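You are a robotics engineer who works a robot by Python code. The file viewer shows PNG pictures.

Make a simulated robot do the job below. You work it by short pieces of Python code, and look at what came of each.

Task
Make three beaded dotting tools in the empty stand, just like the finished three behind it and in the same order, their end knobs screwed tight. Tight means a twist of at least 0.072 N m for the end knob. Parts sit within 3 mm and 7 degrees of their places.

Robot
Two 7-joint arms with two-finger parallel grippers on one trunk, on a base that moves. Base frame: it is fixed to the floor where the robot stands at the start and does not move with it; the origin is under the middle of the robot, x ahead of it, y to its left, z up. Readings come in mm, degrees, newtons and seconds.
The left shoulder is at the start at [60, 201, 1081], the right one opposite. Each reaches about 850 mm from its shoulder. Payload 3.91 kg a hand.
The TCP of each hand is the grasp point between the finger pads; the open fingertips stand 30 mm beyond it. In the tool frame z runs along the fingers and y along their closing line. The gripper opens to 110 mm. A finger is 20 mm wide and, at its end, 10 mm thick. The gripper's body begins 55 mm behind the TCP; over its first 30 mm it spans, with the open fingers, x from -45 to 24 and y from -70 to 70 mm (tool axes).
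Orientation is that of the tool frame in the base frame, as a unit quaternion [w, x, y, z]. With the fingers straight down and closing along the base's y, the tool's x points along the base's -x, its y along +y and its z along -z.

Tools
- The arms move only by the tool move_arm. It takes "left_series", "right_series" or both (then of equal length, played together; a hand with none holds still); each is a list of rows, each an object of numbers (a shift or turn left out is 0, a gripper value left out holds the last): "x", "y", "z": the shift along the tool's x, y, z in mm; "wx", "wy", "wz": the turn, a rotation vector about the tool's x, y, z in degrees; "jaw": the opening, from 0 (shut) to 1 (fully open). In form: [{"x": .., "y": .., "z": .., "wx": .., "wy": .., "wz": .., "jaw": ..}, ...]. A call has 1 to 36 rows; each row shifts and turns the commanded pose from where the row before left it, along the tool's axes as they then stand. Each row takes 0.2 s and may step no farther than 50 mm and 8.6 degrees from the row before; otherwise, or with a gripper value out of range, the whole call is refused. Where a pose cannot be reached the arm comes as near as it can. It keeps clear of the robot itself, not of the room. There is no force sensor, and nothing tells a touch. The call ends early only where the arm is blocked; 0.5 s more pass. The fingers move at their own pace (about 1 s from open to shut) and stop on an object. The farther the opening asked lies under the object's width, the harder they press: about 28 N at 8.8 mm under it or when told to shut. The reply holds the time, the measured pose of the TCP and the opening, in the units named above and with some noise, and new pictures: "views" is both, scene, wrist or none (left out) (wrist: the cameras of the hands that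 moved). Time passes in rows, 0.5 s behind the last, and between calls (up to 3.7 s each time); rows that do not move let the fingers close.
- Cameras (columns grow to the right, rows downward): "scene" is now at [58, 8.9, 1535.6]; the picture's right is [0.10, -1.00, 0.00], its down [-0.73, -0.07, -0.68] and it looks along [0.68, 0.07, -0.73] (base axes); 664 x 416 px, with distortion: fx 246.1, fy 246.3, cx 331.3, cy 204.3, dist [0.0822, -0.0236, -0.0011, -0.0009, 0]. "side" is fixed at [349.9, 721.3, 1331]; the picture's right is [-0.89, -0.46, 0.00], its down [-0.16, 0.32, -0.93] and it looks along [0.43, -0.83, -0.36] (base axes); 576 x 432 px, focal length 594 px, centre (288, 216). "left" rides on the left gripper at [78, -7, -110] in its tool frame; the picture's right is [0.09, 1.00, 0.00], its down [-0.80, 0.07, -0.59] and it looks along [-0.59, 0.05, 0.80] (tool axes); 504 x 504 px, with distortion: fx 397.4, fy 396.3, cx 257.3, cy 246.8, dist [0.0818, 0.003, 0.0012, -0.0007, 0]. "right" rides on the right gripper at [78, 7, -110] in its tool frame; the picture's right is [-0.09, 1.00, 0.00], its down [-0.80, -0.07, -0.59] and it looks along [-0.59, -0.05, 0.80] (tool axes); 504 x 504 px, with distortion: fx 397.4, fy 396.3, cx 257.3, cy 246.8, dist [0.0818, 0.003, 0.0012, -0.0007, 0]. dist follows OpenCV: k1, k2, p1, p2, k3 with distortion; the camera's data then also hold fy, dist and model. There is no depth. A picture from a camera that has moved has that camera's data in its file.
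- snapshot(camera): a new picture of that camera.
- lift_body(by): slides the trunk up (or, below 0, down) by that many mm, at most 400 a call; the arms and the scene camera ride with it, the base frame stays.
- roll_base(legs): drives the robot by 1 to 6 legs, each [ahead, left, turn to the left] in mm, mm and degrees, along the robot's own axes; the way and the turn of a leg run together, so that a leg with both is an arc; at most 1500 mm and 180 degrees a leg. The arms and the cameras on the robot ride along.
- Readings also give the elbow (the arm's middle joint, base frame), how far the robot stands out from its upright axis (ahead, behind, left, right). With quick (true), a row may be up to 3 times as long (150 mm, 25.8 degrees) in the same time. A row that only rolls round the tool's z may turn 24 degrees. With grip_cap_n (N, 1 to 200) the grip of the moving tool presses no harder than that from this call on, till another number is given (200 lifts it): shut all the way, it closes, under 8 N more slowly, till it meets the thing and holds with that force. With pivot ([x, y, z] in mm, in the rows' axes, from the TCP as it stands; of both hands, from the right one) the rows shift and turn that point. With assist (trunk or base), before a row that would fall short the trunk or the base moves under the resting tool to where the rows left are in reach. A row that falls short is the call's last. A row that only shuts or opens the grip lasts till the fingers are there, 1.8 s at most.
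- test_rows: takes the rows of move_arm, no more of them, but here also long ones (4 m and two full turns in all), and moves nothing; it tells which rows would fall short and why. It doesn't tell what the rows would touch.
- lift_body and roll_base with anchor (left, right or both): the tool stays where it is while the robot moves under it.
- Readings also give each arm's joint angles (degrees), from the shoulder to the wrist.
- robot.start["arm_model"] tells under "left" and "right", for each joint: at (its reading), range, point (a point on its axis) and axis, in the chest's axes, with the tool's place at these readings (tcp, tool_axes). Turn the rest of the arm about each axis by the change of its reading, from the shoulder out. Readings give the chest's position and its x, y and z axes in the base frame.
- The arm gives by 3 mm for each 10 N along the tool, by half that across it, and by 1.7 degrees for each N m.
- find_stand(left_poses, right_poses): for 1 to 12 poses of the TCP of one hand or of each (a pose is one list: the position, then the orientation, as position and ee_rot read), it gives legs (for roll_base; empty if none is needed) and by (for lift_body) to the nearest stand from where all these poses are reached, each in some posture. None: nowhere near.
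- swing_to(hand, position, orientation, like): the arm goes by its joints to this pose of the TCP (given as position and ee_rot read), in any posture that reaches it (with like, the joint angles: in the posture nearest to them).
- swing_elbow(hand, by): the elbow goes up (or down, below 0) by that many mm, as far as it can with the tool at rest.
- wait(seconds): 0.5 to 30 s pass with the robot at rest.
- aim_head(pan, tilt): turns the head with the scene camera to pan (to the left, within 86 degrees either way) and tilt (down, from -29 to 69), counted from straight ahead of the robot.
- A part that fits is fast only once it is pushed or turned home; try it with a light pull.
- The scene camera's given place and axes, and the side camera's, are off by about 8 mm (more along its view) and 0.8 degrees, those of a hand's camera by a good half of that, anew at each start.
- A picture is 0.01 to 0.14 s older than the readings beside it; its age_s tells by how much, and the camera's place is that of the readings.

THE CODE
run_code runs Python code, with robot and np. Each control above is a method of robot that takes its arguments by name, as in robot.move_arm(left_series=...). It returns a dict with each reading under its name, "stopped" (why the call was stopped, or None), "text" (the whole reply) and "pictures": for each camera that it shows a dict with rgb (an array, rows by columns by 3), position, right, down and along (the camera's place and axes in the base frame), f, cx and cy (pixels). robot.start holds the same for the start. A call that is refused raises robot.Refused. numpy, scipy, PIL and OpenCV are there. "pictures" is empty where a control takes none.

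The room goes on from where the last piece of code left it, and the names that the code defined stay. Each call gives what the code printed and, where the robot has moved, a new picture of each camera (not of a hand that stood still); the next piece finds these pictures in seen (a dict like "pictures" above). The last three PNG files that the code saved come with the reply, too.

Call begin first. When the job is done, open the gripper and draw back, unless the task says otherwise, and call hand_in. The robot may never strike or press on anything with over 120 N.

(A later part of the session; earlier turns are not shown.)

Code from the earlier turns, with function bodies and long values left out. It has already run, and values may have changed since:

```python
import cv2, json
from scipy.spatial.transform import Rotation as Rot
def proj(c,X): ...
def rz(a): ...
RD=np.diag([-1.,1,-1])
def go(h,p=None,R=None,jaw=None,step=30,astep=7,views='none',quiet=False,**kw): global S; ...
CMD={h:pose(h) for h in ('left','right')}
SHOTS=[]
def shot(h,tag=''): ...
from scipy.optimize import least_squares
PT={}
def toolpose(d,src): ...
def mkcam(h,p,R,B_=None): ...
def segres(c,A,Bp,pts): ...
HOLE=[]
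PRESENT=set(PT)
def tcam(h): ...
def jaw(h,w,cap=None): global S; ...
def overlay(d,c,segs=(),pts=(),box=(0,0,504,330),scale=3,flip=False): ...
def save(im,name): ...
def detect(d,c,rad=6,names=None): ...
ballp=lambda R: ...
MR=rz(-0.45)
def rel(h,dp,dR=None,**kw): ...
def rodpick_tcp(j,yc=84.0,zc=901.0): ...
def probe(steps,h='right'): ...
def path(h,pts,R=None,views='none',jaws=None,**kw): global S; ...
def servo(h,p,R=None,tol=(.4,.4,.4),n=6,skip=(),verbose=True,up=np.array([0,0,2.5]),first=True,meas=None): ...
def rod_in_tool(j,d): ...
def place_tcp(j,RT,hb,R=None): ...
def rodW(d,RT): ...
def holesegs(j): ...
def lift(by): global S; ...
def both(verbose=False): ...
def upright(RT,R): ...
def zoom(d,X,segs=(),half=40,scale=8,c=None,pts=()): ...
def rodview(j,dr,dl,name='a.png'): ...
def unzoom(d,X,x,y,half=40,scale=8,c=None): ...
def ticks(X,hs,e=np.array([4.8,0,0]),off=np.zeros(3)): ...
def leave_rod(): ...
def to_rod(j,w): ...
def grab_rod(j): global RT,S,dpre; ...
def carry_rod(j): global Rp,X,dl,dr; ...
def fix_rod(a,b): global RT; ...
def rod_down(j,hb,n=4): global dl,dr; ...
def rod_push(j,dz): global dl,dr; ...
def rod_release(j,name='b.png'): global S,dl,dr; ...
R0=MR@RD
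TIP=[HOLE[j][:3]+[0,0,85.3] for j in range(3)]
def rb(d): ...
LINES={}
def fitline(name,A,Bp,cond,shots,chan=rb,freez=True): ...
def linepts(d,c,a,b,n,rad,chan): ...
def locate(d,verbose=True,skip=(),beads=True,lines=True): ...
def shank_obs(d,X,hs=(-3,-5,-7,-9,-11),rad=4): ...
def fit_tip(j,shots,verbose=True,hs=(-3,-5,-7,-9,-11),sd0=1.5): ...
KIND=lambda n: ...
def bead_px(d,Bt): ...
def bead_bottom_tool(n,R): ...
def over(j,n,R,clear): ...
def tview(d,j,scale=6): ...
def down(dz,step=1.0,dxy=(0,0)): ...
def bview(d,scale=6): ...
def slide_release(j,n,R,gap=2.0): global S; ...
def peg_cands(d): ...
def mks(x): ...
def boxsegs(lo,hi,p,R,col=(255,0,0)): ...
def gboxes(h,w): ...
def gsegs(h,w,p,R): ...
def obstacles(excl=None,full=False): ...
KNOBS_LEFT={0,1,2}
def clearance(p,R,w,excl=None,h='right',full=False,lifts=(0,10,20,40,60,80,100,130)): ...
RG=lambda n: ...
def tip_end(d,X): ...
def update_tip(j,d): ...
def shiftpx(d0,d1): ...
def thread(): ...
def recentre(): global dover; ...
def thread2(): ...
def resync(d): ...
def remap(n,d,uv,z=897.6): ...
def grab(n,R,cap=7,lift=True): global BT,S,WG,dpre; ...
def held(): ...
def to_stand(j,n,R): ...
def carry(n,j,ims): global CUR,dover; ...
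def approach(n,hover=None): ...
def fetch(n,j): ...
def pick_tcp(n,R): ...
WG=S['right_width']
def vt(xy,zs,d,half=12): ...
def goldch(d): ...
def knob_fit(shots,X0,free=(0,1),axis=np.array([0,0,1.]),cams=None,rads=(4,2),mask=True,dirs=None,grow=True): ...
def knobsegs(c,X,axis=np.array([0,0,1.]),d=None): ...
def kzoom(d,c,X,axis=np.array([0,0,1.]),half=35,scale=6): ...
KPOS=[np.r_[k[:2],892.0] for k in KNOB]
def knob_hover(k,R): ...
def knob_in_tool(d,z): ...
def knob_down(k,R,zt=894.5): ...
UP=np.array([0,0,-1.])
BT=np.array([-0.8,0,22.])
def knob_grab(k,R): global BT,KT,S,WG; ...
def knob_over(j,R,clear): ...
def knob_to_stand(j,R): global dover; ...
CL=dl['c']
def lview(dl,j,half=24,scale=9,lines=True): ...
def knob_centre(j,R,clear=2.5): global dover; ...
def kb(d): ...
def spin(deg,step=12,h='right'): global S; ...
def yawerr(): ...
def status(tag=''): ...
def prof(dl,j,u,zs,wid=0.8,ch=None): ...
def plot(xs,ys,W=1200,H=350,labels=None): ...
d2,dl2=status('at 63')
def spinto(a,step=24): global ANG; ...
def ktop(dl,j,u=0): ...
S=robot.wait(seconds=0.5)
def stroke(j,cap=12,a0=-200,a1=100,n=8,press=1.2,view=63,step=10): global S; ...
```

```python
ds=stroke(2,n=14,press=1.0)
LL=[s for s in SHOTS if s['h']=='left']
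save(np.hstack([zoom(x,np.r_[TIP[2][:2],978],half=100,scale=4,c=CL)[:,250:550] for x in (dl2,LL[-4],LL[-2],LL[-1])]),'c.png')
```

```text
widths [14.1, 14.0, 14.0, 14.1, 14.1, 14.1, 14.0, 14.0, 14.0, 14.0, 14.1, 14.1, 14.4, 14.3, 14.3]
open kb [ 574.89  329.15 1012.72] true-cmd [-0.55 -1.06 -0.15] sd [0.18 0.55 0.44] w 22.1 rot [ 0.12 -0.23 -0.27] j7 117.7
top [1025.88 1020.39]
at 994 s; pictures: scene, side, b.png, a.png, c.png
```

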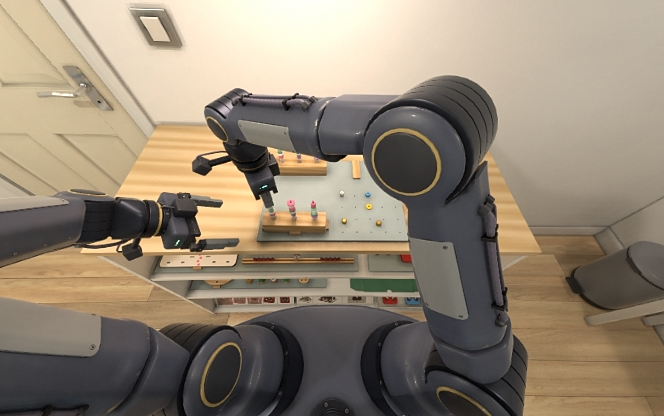

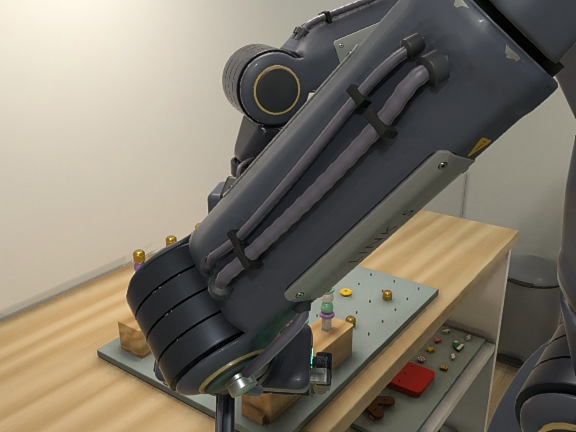

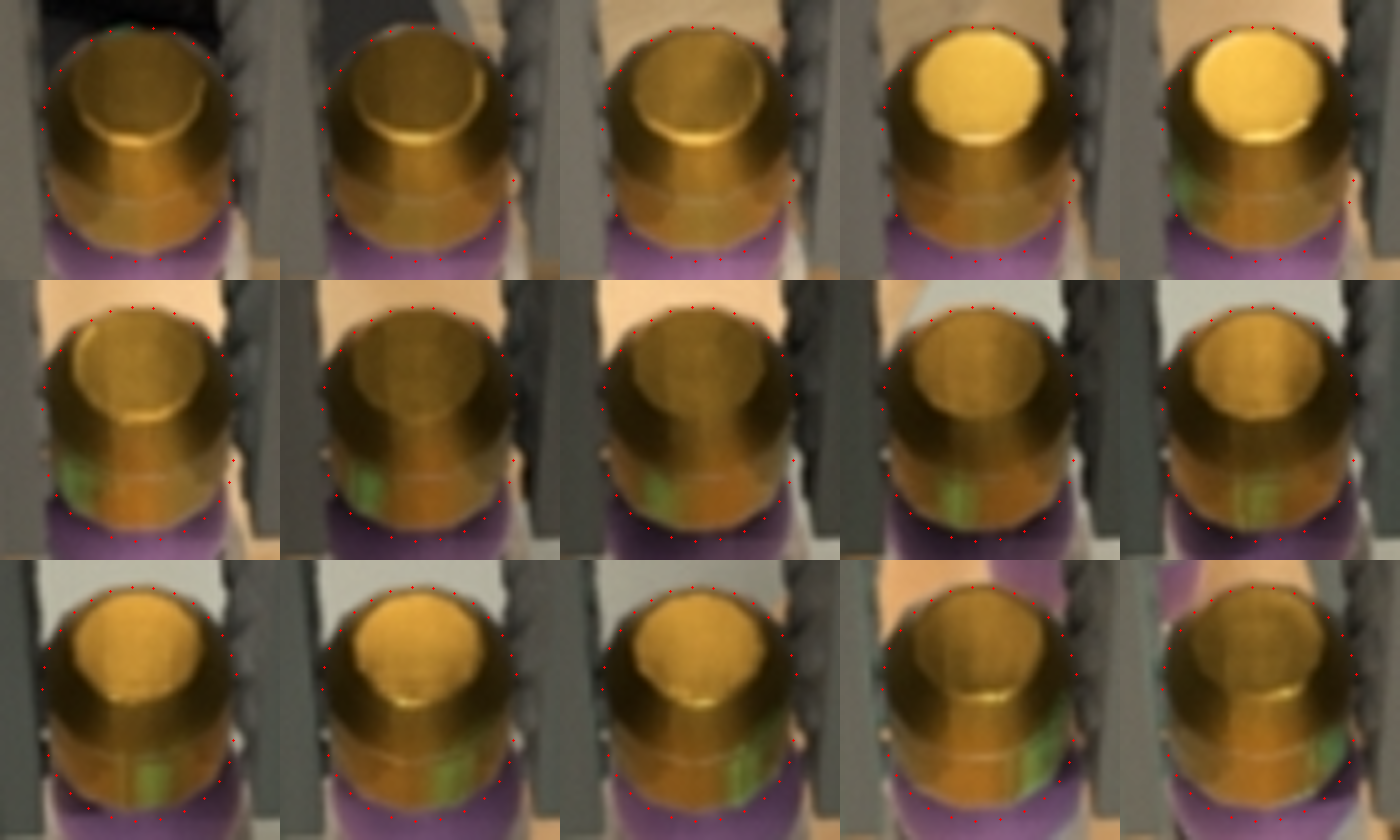

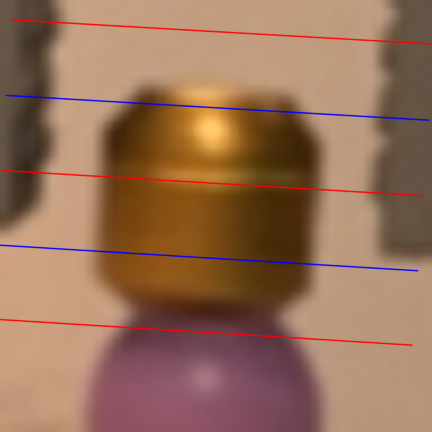

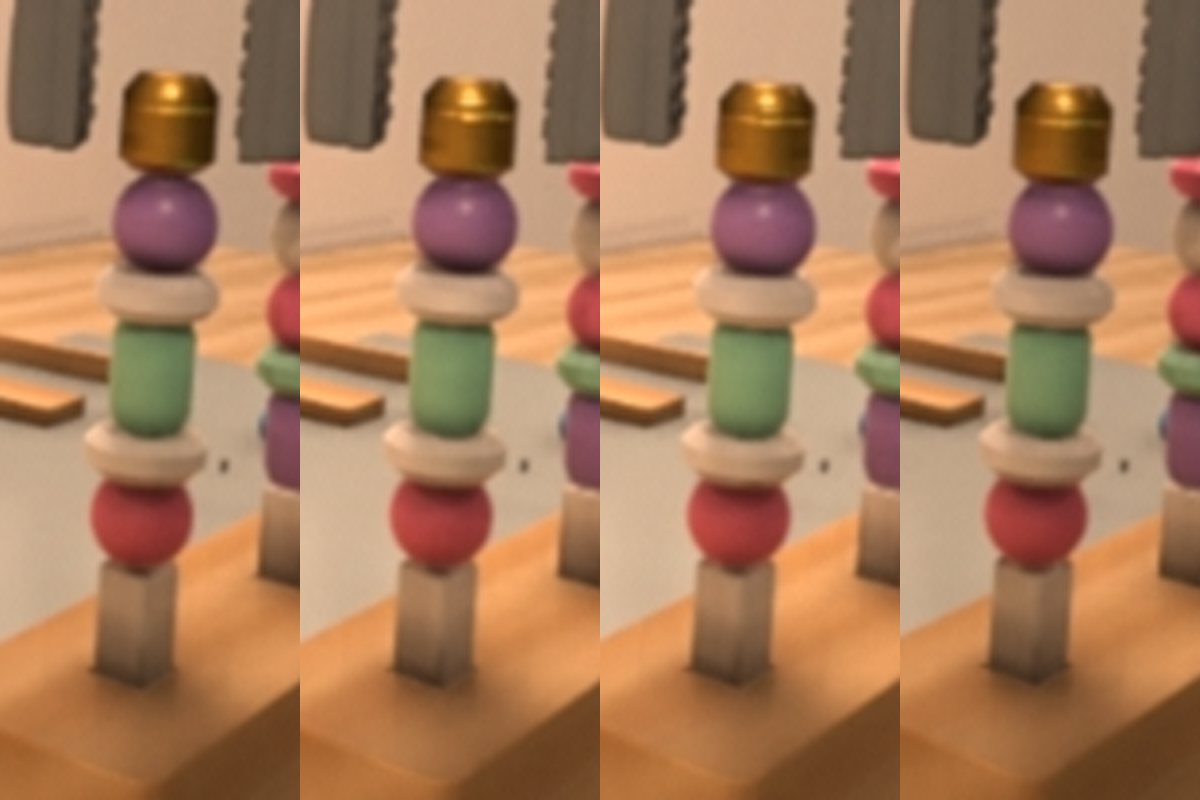

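```python
def camshift(da,db):
    """small rigid motion of camera between two shots, from tracked static features; returns rotation about tool z (deg, + = clockwise)"""
    ga=cv2.cvtColor(da['rgb'],cv2.COLOR_RGB2GRAY); gb=cv2.cvtColor(db['rgb'],cv2.COLOR_RGB2GRAY)
    m=np.zeros_like(ga); m[5:290,5:499]=255; m[120:,130:400]=0
    sm=lambda g:cv2.GaussianBlur(g,(0,0),1.0)
    p0=cv2.goodFeaturesToTrack(sm(ga),150,0.01,8,mask=m); p1,st,er=cv2.calcOpticalFlowPyrLK(sm(ga),sm(gb),p0,None,winSize=(21,21),maxLevel=1,criteria=(3,50,1e-3))
    p0=p0[st[:,0]==1,0]; p1=p1[st[:,0]==1,0]
    M,inl=cv2.estimateAffinePartial2D(p0,p1,method=cv2.LMEDS)
    return np.degrees(np.arctan2(M[1,0],M[0,0]))/0.8, np.median(p1-p0,0), len(p0)
def final(j,cap=13,a0=-45,a1=0):
    global S
    spinto(a1); dA=shot('right'); lA=shot('left')
    spinto(a0); jaw('right',0,cap=cap); S=robot.wait(seconds=0.5); ws=[];ks=[]
    for a in np.linspace(a0,a1,7)[1:]:
        spinto(a,4); d=shot('right'); ws.append(d['w']); ks.append(kzoom(d,tcam('right'),KT,UP,half=28,scale=4))
    S=robot.wait(seconds=0.5); dB=shot('right'); yB=yawerr()
    jaw('right',22); S=robot.wait(seconds=0.5); dC=shot('right'); yC=yawerr()
    print('widths',ws,'yaw loaded',yB,'free',yC,'j7',dB['q'][6],dC['q'][6],'cam rot B->C',camshift(dB,dC),'A->C',camshift(dA,dC))
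    save(np.hstack(ks),'b.png'); save(np.hstack([kzoom(x,tcam('right'),KT,UP,half=30,scale=8) for x in (dA,dC)]),'a.png')
    return dA,dB,dC
dA,dB,dC=final(2)
spinto(63); print(ktop(shot('left'),2))
```

```text
widths [13.7, 13.8, 13.8, 14.1, 14.1, 14.1] yaw loaded [ 0.24  0.1  -0.27] free [ 0.36  0.2  -0.27] j7 62.0 62.0 cam rot B->C (np.float64(-0.015397861328237651), array([ 0.19, -0.13], dtype=float32), 42) A->C (np.float64(0.34282261617283905), array([-0.23,  1.1 ], dtype=float32), 40)
[1025.98 1020.43]
at 1006 s; pictures: scene, side, b.png, a.png
```

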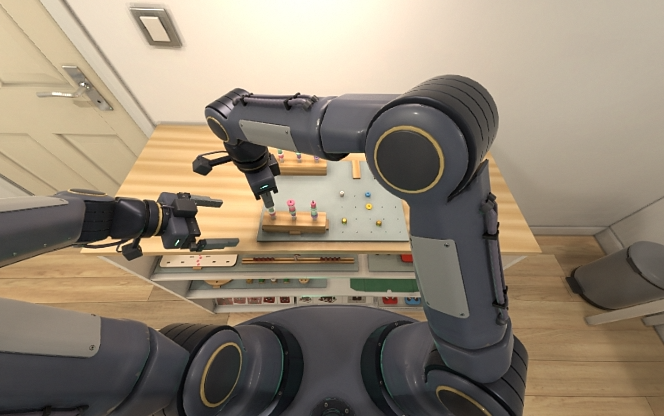

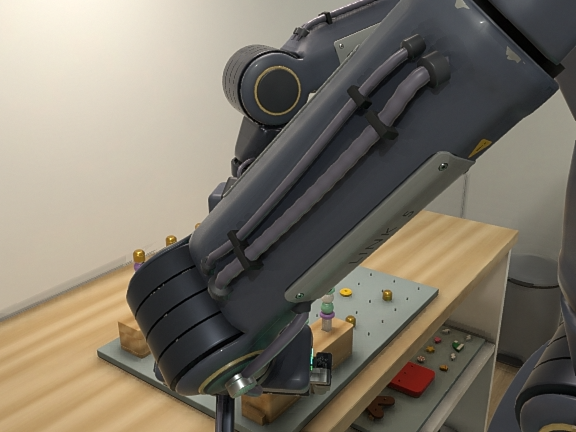

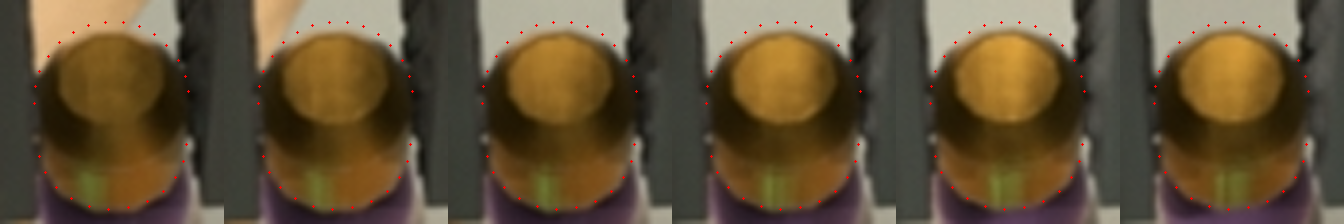

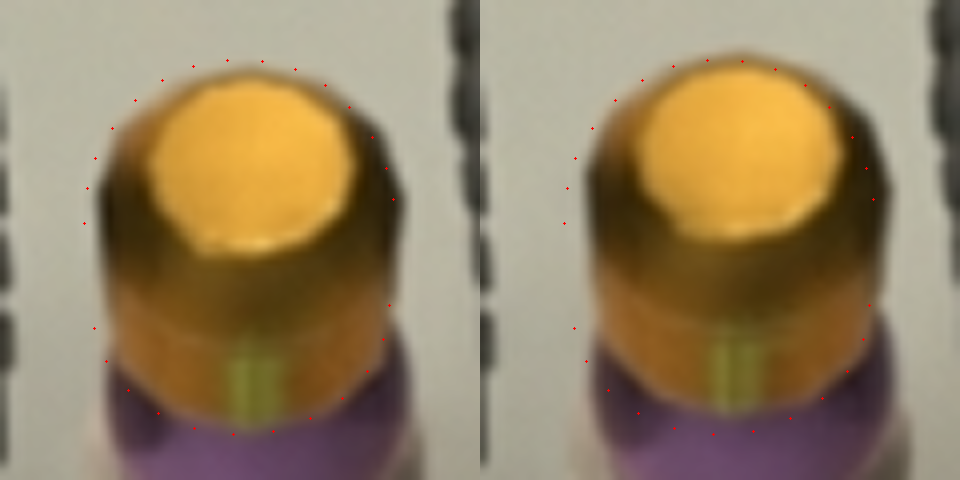

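```python
res=[]
for k in range(3):
    spinto(-45)
    for a in np.linspace(-45,0,7)[1:]: spinto(a,4)
    S=robot.wait(seconds=0.5); dD=shot('right'); res.append(dD)
    print('B->D',camshift(dB,dD),'A->D',camshift(dA,dD),dD['q'][6],yawerr())
spinto(1,4); dE=shot('right'); spinto(2,4); dF=shot('right'); spinto(3,4); dG=shot('right'); print('cal',camshift(dD,dE),camshift(dE,dF),camshift(dF,dG))
```

```text
B->D (np.float64(0.0012876441091239257), array([ 0.12, -0.86], dtype=float32), 42) A->D (np.float64(0.2763661916626474), array([-0.2 ,  0.43], dtype=float32), 40) 61.9 [ 0.12  0.1  -0.39]
B->D (np.float64(-0.02783058247742619), array([-0.75, -0.54], dtype=float32), 42) A->D (np.float64(0.23788843456397885), array([-1.29,  1.04], dtype=float32), 40) 62.0 [ 0.24  0.1  -0.27]
B->D (np.float64(-0.05381622763770768), array([ 0.83, -1.08], dtype=float32), 42) A->D (np.float64(0.19663436754104585), array([0.43, 0.53], dtype=float32), 40) 62.1 [ 0.35  0.09 -0.27]
cal (np.float64(-1.0781366631051925), array([1.19, 1.85], dtype=float32), 38) (np.float64(-1.505054789010083), array([-1.58,  4.3 ], dtype=float32), 38) (np.float64(-1.4429143074143562), array([1.87, 2.41], dtype=float32), 39)
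at 1026 s; pictures: scene, right, side
```

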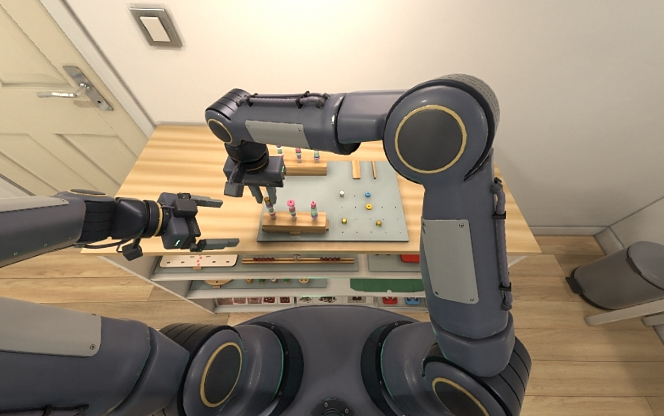

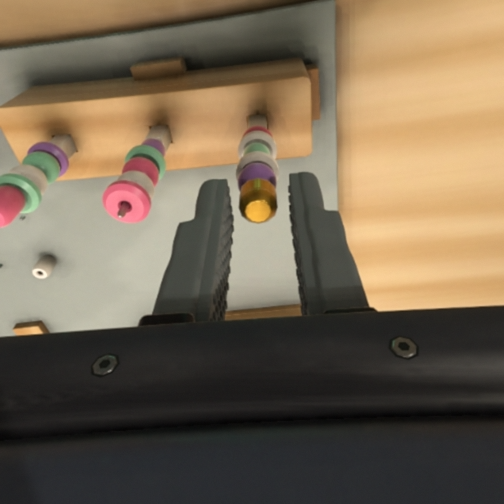

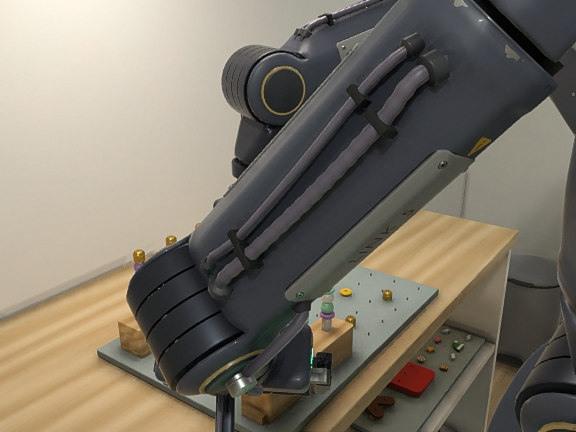

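```python
dA,dB,dC=final(2,cap=16,a0=-40)
spinto(63); dl=shot('left'); print(ktop(dl,2)); spinto(0)
rel('right',[0,0,35]); d=shot('right'); locate(d); resync(d)
dl=shot('left'); save(zoom(dl,np.r_[TIP[1][:2],980],half=110,scale=4,c=CL),'c.png')
for k in (1,2):
    for yaw in (0,20,-20,45,-45,70,-70,90,-90):
        R=MR@rz(yaw)@RD; print(k,yaw,clearance(np.r_[KPOS[k][:2],894.5+30],R,20,'knob%d'%k,full=True))
```

```text
widths [14.3, 14.3, 14.3, 13.7, 13.7, 13.8] yaw loaded [ 0.01  0.11 -0.5 ] free [ 0.13  0.22 -0.5 ] j7 61.9 61.9 cam rot B->C (np.float64(0.03319412180106406), array([ 0.15, -0.31], dtype=float32), 37) A->C (np.float64(0.8238895967666426), array([ 1.28, -1.26], dtype=float32), 39)
[1025.84 1020.32]
loc 733 right n 1 [7, 3, 10] x [ 0.21  1.83  0.73  0.03 -0.03  0.09] sd [0.21 0.21 0.21] rms 1.19 true-cmd [-1.77 -0.22  1.8 ]
1 0 [(6.1, 'peg', 4), (40.2, 'yellow_disc', 6), (66.9, 'knob2', 7)]
1 20 [(0.6, 'peg', 4), (45.2, 'yellow_disc', 6), (64.6, 'knob2', 7)]
1 -20 [(6.2, 'peg', 6), (34.6, 'yellow_disc', 6), (65.1, 'knob2', 7)]
1 45 [(3.0, 'peg', 4), (39.3, 'yellow_disc', 4), (68.1, 'knob2', 7)]
1 -45 [(7.3, 'peg', 6), (32.1, 'yellow_disc', 6), (66.1, 'knob2', 7)]
1 70 [(0.8, 'peg', 4), (33.0, 'yellow_disc', 4), (69.6, 'blue_ball', 5)]
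1 -70 [(5.8, 'peg', 6), (34.4, 'yellow_disc', 6), (68.3, 'stack0', 3)]
1 90 [(5.6, 'peg', 4), (32.4, 'yellow_disc', 4), (69.8, 'blue_ball', 5)]
1 -90 [(5.6, 'peg', 6), (32.4, 'yellow_disc', 6), (67.3, 'stack0', 3)]
2 0 [(3.0, 'stack0', 0), (5.0, 'peg', 6), (10.0, 'rod0', 0)]
2 20 [(2.1, 'stack0', 0), (8.7, 'peg', 4), (9.0, 'rod0', 0)]
2 -20 [(1.4, 'peg', 6), (2.7, 'stack0', 1), (9.7, 'rod0', 1)]
2 45 [(0.0, 'stack0', 0), (2.6, 'rod0', 0), (3.7, 'peg', 4)]
2 -45 [(0.0, 'peg', 6), (20.3, 'cleat', 6), (22.1, 'stack0', 1)]
2 70 [(0.0, 'peg', 4), (19.1, 'stack0', 0), (25.1, 'cleat', 6)]
2 -70 [(0.0, 'peg', 6), (4.5, 'rod0', 3), (8.8, 'stack0', 3)]
2 90 [(0.0, 'peg', 4), (28.0, 'stack0', 0), (31.2, 'cleat', 6)]
2 -90 [(0.0, 'peg', 6), (5.3, 'rod0', 3), (8.8, 'stack0', 3)]
at 1039 s; pictures: scene, right, side, b.png, a.png, c.png
```

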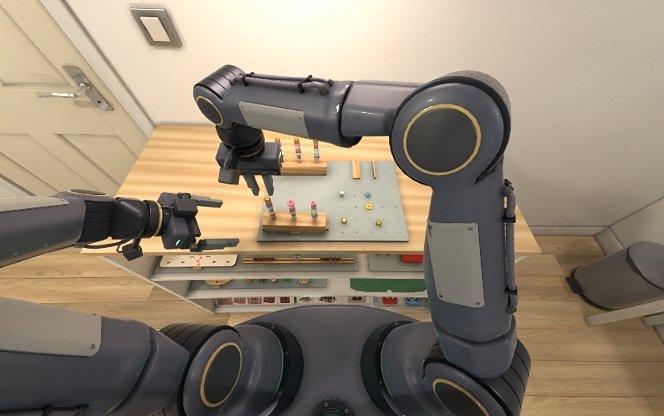

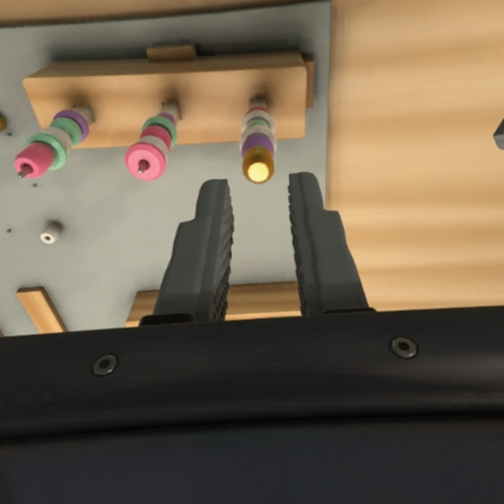

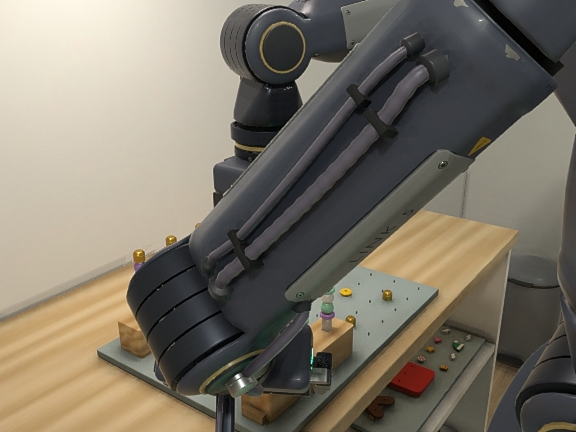

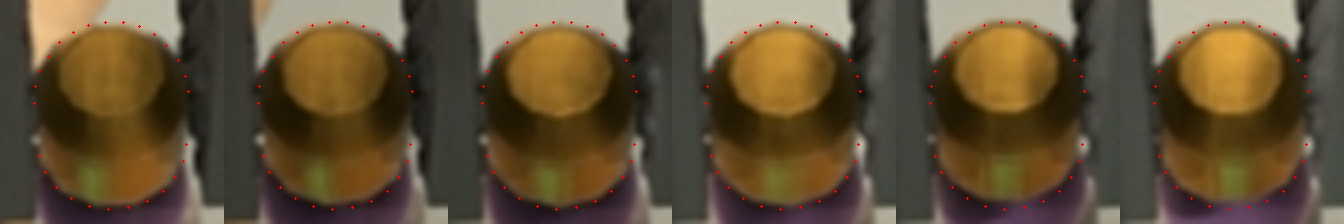

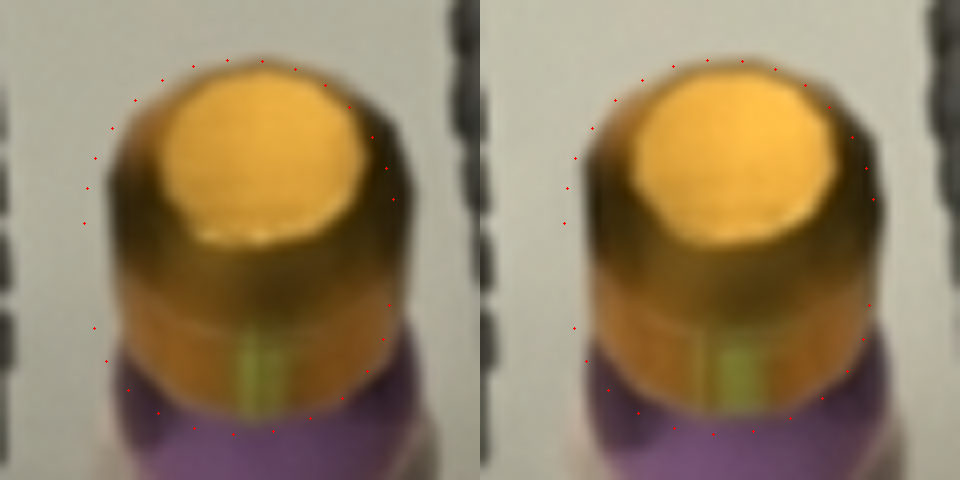

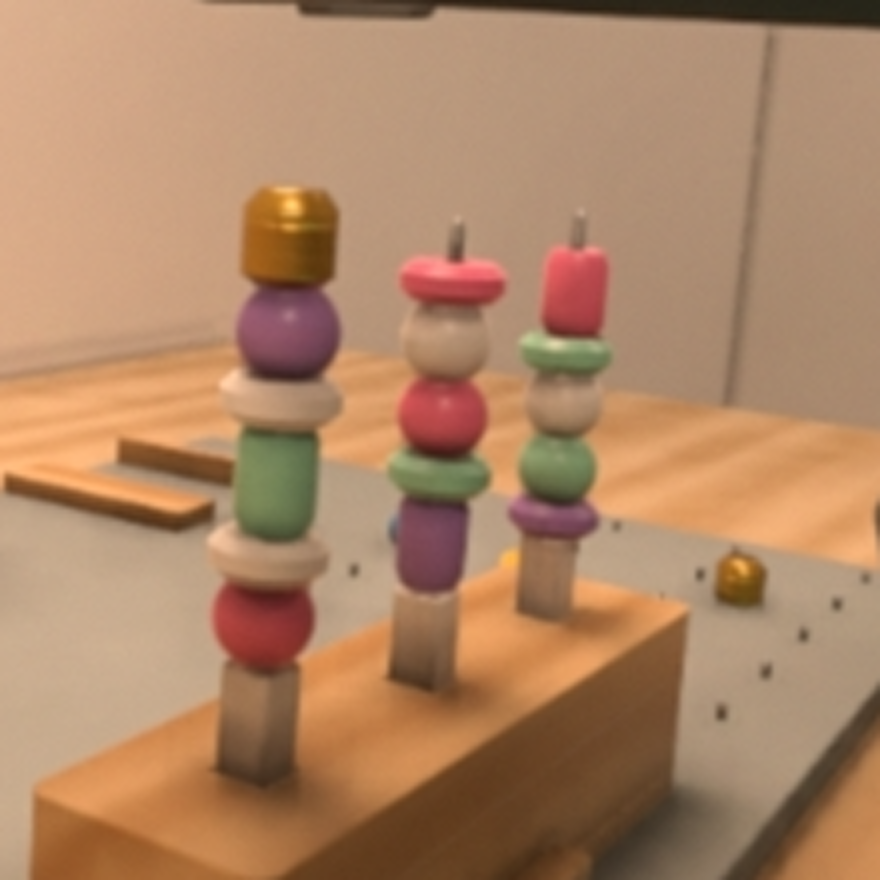

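```python
def flow(da,db,pts):
    ga=cv2.cvtColor(da['rgb'],cv2.COLOR_RGB2GRAY); gb=cv2.cvtColor(db['rgb'],cv2.COLOR_RGB2GRAY)
    p0=np.array(pts,np.float32)[:,None]; p1,st,er=cv2.calcOpticalFlowPyrLK(ga,gb,p0,None,winSize=(15,15),maxLevel=1,criteria=(3,50,1e-3))
    return (p1-p0)[:,0]
pts=[proj(CL,np.r_[HOLE[j][:2],z])[0] for j in range(3) for z in (935,950,1012)]+[proj(CL,np.r_[KPOS[1][:2],900])[0]]+[(347,297),(388,297),(330,218)]
print(np.c_[np.array(pts),flow(dl2,dl,pts)])
print({k:(v[0],v[1]) for k,v in LINES.items()})
print(PRESENT)
save(overlay(d,d['c'],[(v[0],v[1],(255,0,0)) for v in LINES.values() if v[2](d['c']['position'])],box=(0,0,400,220),scale=3),'a.png')
```

```text
[[175.83 180.23  -1.76  -0.44]
 [174.36 197.2   -1.99  -0.43]
 [167.81 269.63  -2.17  -0.75]
 [204.77 163.08  -0.17   0.17]
 [203.3  182.57  -0.27   0.11]
 [196.72 265.95  28.14  -6.96]
 [244.11 139.55   2.54   1.73]
 [242.67 162.49   1.43   0.63]
 [236.37 260.92   2.57  -1.91]
 [124.97 187.44   0.02   0.16]
 [347.   297.     0.02   0.3 ]
 [388.   297.    -0.02   0.39]
 [330.   218.    -2.42   0.74]]
{'st_far': (array([596.27, 197.97, 933.2 ]), array([596.92, 348.97, 933.2 ])), 'st_r': (array([560.  , 188.44, 933.94]), array([589.  , 188.31, 933.94])), 'st_l': (array([561.  , 359.46, 932.95]), array([590.  , 359.13, 932.95])), 'mat_l': (array([540.  , 378.99, 890.2 ]), array([760.  , 377.55, 890.2 ])), 'mat_r': (array([539.97, -41.74, 890.26]), array([814.98, -42.97, 890.26])), 'mat_b': (array([827.29, -29.99, 890.41]), array([828.64, 170.01, 890.41])), 'mat_f': (array([527.48, -29.99, 890.44]), array([529.42, 355.01, 890.44]))}
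{'blue_ball', 'white_cyl', 'yellow_disc'}
at 1039 s; pictures: a.png
```

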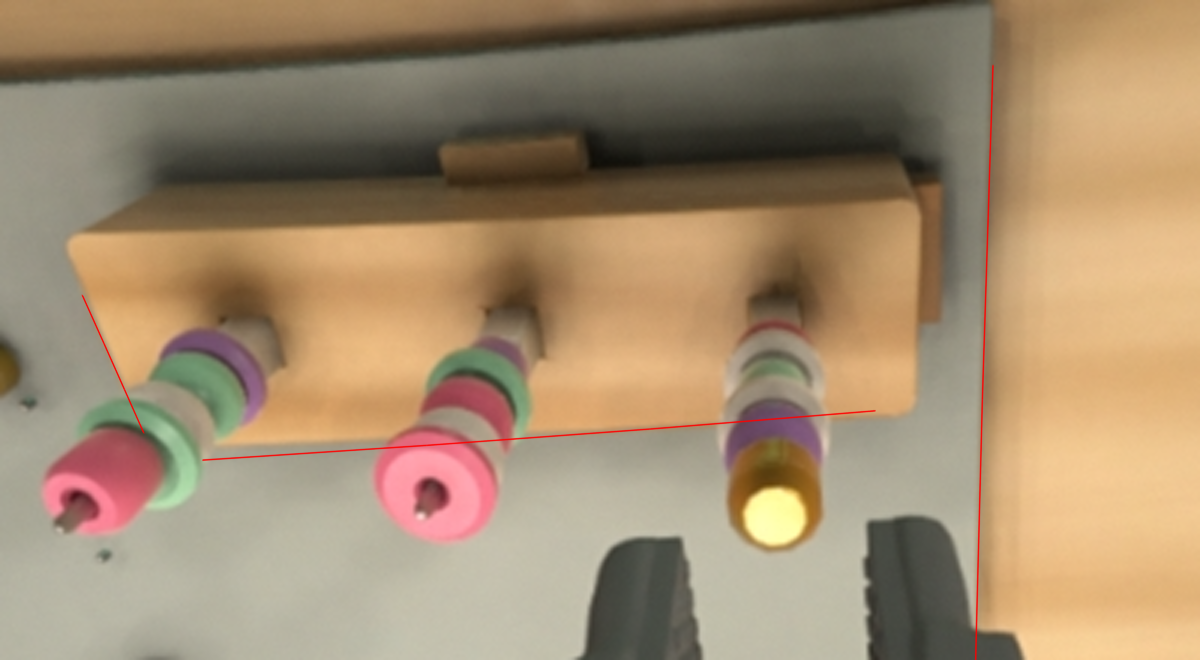

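```python
LINES0={k:v for k,v in LINES.items()}; TIP0=[t.copy() for t in TIP]; HOLE0=[t.copy() for t in HOLE]; SC=np.array([574.1,273.6,0])
def stT(X,s): 
    X=np.array(X,float); return (X-SC)@rz(s[2]).T+SC+[s[0],s[1],0]
def set_stand(s):
    global STP
    STP=np.array(s,float)
    for k,v in LINES0.items():
        if k.startswith('st_'): LINES[k]=(stT(v[0],s),stT(v[1],s))+tuple(v[2:])
    for j in range(3): TIP[j]=stT(TIP0[j],s); HOLE[j]=np.r_[stT(HOLE0[j][:3],s),HOLE0[j][3],HOLE0[j][4]+s[2]]
def fit_stand(shots,s0):
    s=np.array(s0,float); n=len(shots); xs=np.zeros((n,6))
    base=[]
    for d in shots:
        p0,Rr=toolpose(d,'cam'); base.append((0.65*p0+0.35*d['p'],Rr))
    cam=lambda i,x:mkcam('right',base[i][0]+x[:3],Rot.from_rotvec(np.radians(x[3:])).as_matrix()@base[i][1])
    for it in range(3):
        data=[]
        for i,d in enumerate(shots):
            c=cam(i,xs[i]); ob=detect(d,c,rad=6 if it==0 else 3,names=list(PRESENT)); ed=[]
            for nme,(a,b,cond,chan,k) in LINES0.items():
                if cond(c['position']):
                    st=nme.startswith('st_'); pts=linepts(d,c,stT(a,s) if st else a,stT(b,s) if st else b,k,5 if it==0 else 2,chan)
                    if pts: ed.append((a,b,st,pts))
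            data.append((ob,ed))
        def f(z):
            r=[];pr=[]
            for i,(ob,ed) in enumerate(data):
                x=z[3+6*i:9+6*i]; c=cam(i,x); pr+=[x[:3]/.55,x[3:]/.06]
                if ob: r.append((proj(c,[PT[o[1]] for o in ob])-[o[2] for o in ob]).ravel()/.2)
                for a,b,st,pts in ed: r.append(np.array(segres(c,stT(a,z[:3]) if st else a,stT(b,z[:3]) if st else b,pts))/(.2*np.sqrt(max(2,len(pts)/1.5))))
            r=np.concatenate(r); k=2.5 if it else 6
            return np.r_[np.concatenate(pr),np.sign(r)*k*np.sqrt(np.log1p((r/k)**2))]
        o=least_squares(f,np.r_[s,xs.ravel()]); s=o.x[:3]; xs=o.x[3:].reshape(n,6)
    print('stand',s,'sd',np.sqrt(np.diag(np.linalg.inv(o.jac.T@o.jac)))[:3],'rms',np.sqrt(np.mean(o.fun[6*n:]**2))); return s
sh=[d]
for p in ([590,300,1085],[580,273,1080],[590,246,1085],[580,218,1080],[600,170,1085]):
    go('right',p,R0,quiet=True); sh.append(shot('right'))
s=fit_stand(sh,[0,0,-1.8]); set_stand(s)
for x in sh: locate(x)
print(TIP)
dl=shot('left')
save(np.vstack([np.hstack([tview(sh[2],1),tview(sh[4],0),tview(sh[3],1)]),np.hstack([zoom(dl,np.r_[TIP[j][:2],1016],half=15,scale=14,c=CL,pts=[np.r_[TIP[j][:2],z] for z in (1014,1016,1018,1019.2)]) for j in (1,0,2)])]),'a.png')
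```

```text
stand [-0.07 -0.15 -1.74] sd [0.1  0.09 0.06] rms 0.6009083098227748
loc 733 right n 1 [8, 2, 10] x [ 0.75  1.67  0.92  0.06 -0.02  0.04] sd [0.2  0.21 0.21] rms 0.47 true-cmd [-1.23 -0.38  1.99]
loc 735 right n 1 [10, 2, 13, 2] x [-0.49  0.77  0.38  0.06  0.04 -0.03] sd [0.17 0.2  0.21] rms 0.60 true-cmd [ 1.38  0.62 -0.27]
loc 736 right n 2 [8, 3, 3, 17] x [ 0.06 -0.29  0.58 -0.   -0.   -0.02] sd [0.17 0.16 0.15] rms 0.48 true-cmd [0.71 0.21 0.87]
loc 737 right n 3 [7, 2, 15, 2] x [ 0.53  0.91  0.42  0.02 -0.01  0.02] sd [0.16 0.21 0.16] rms 0.81 true-cmd [ 1.05 -0.03 -0.32]
loc 738 right n 2 [9, 1, 12, 4] x [ 0.55  0.66  0.85  0.1  -0.    0.04] sd [0.15 0.22 0.16] rms 0.42 true-cmd [ 1.51 -0.35 -0.85]
loc 739 right n 2 [7, 12, 8] x [ 0.48  0.42  0.42  0.02 -0.06  0.06] sd [0.16 0.24 0.36] rms 0.48 true-cmd [ 0.67 -0.5  -0.66]
[array([ 572.23,  218.54, 1018.95]), array([ 574.15,  273.66, 1018.95]), array([ 576.14,  328.96, 1018.95])]
at 1043 s; pictures: scene, right, side, a.png
```

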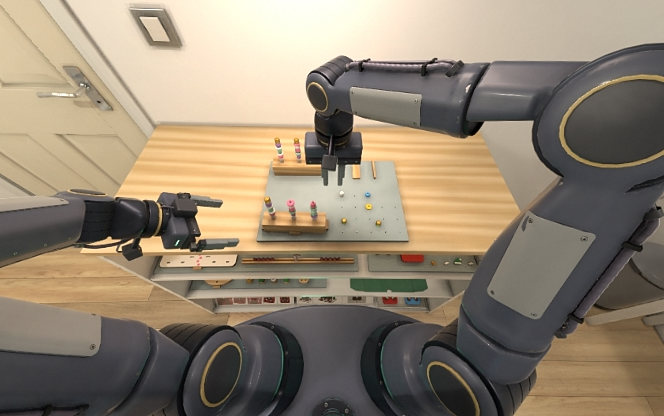

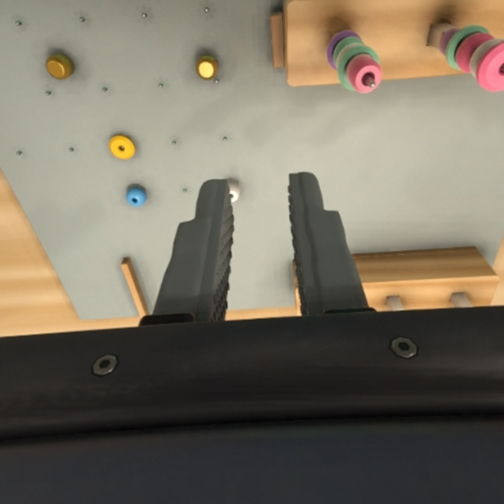

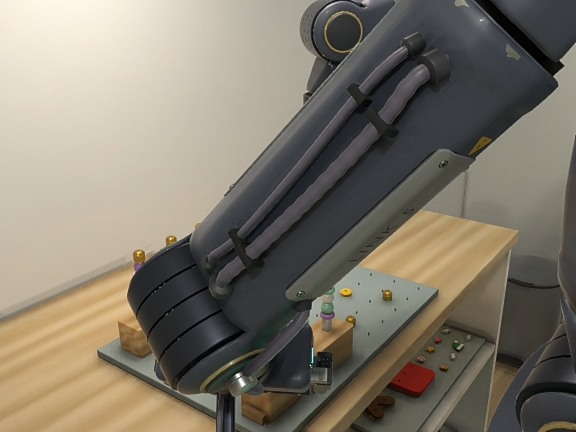

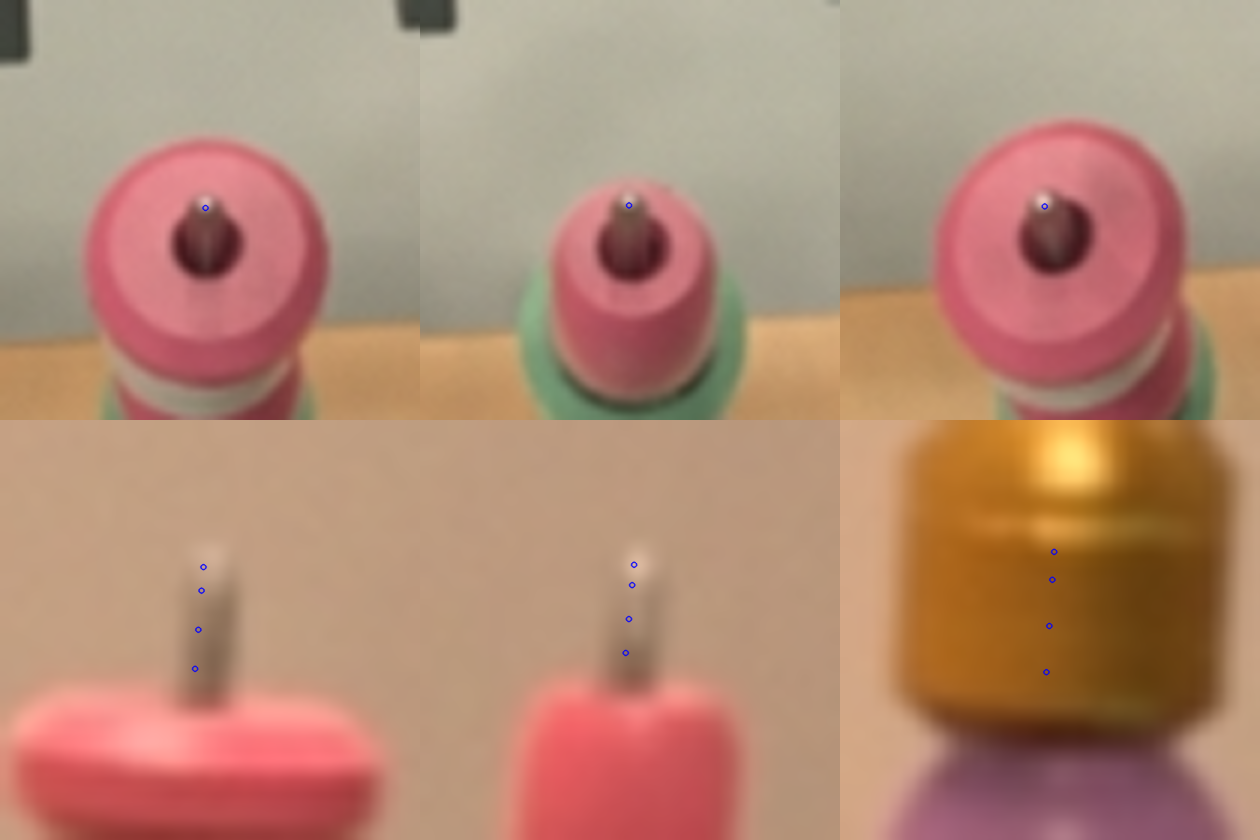

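```python
resync(sh[-1])
R90=MR@rz(90)@RD
print(clearance(np.r_[KPOS[2][:2],898.5+30],R90,20,'knob2',full=True))
ims=knob_hover(2,R90); print(KPOS[2])
save(np.hstack(ims),'a.png')
```

```text
[(2.0, 'peg', 4), (27.8, 'stack0', 0), (31.2, 'cleat', 6)]
clearance [(0.0, 'peg', 4), (27.8, 'stack0', 0), (31.2, 'cleat', 6)]
(array([584.81, 135.84, 892.  ]), np.float64(-0.8586142253541446), np.float64(0.08051972831727028), 17)
(array([584.78, 135.55, 892.  ]), np.float64(-0.9556997328927871), np.float64(0.11417399793424465), 14)
[584.8  135.75 892.  ]
at 1049 s; pictures: scene, right, side, a.png
```

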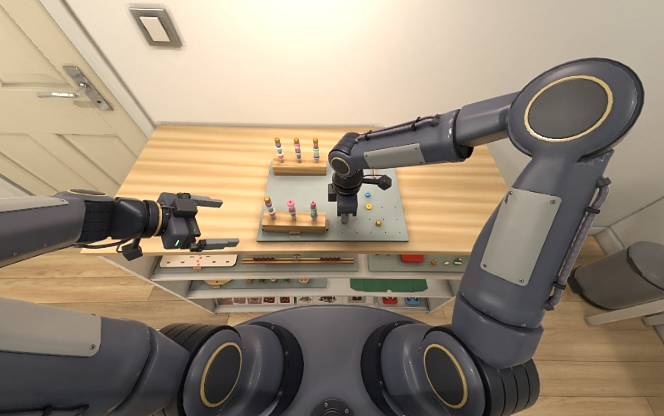

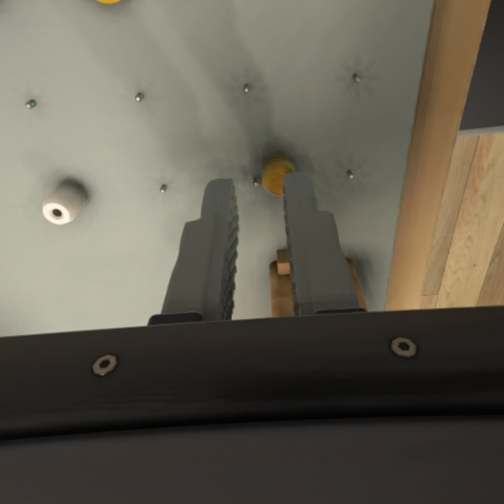

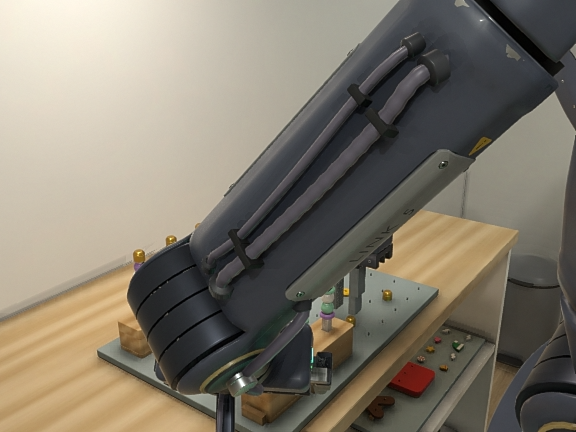

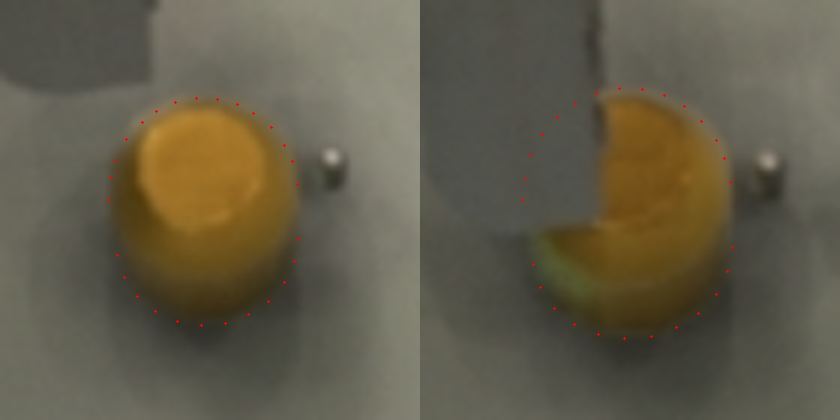

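```python
def knob_grab(k,R,zt=894.5,cap=7):
    global S,KT,WG,BT,dg0,dg1
    d,Kt=knob_down(k,R,zt)
    jaw('right',0,cap=cap); S=robot.wait(seconds=0.7); dg0=d0=shot('right'); w0=S['right_width']
    q=CMD['right'][0]; path('right',[q+[0,0,j] for j in (1.5,3,5,8,14,22)]); dg1=d1=shot('right'); WG=S['right_width']
    KT=knob_in_tool(d0,Kt[2])[0]; K1=knob_in_tool(d1,Kt[2])[0]; print('width',w0,WG,'KT',KT,K1)
    KT=0.5*(KT+K1); KT[1]=-0.05; BT=KT-[0,0,10]; KNOBS_LEFT.discard(k)
    return [kzoom(x,tcam('right'),KT,UP) for x in (d,d0,d1)]
ims=knob_grab(2,R90,zt=898.5,cap=8)
save(np.hstack(ims),'a.png')
```

```text
knob in tool [ 0.09  0.26 36.07] world err [-0.12 -0.21  0.43] sd [0.09 0.13 0.1 ] tries 5
width 14.2 14.2 KT [ 0.43 -0.2  36.07] [ 0.37 -0.1  36.07]
at 1059 s; pictures: scene, right, side, a.png
```

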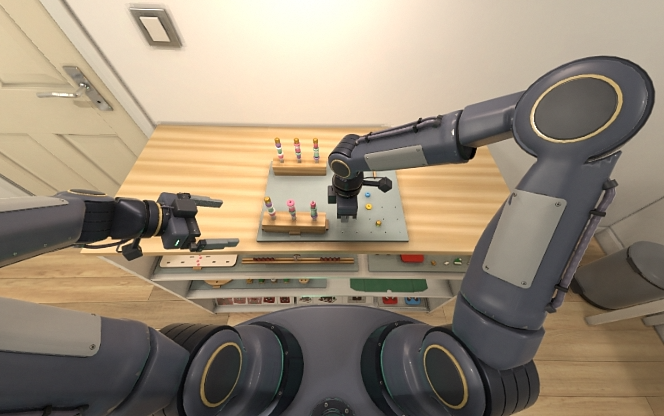

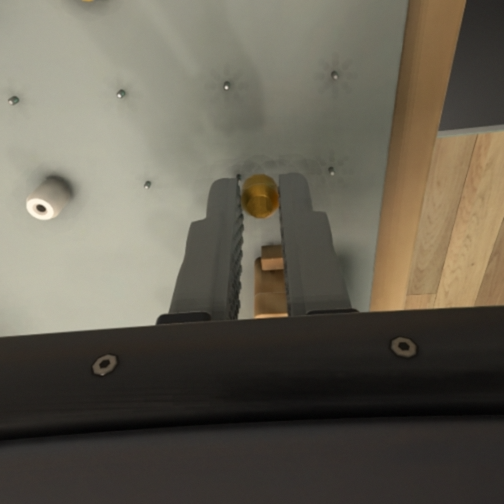

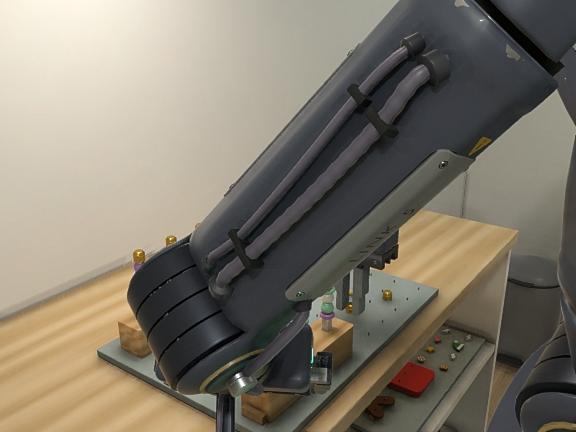

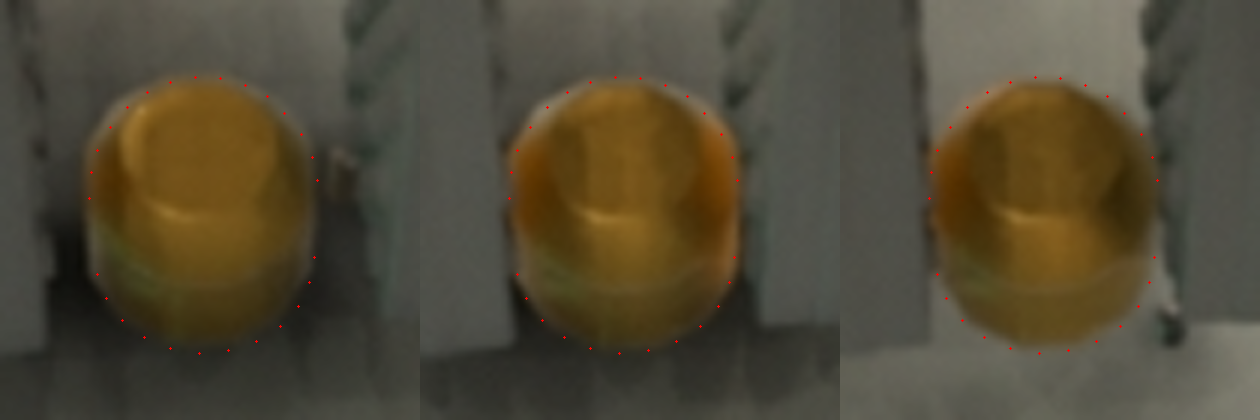

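```python
ANG=0.
d,dl=knob_to_stand(1,R0)
print('KT now',knob_in_tool(d,KT[2]))
dl=knob_centre(1,R0,clear=2.5); print(kb(dover),TIP[1])
save(np.hstack([lview(dl,1,half=20,scale=11),lview(dl,1,half=20,scale=11,lines=False),kzoom(dover,tcam('right'),KT,UP,half=22,scale=10)]),'a.png')
```

```text
loc 753 left n 0 [11, 2, 14, 12] x [ 0.12  0.13  0.25 -0.02 -0.06  0.06] sd [0.35 0.51 0.27] rms 1.04 true-cmd [ 0.67 -1.15 -0.62]
KT now (array([ 0.26, -0.08, 36.07]), np.float64(-1.0126685625406189), np.float64(0.09477602928291162), 14)
over err [-0.09  0.19 -0.17]
[ 574.18  273.38 1021.87] [ 574.15  273.66 1018.95]
at 1070 s; pictures: scene, right, side, a.png
```

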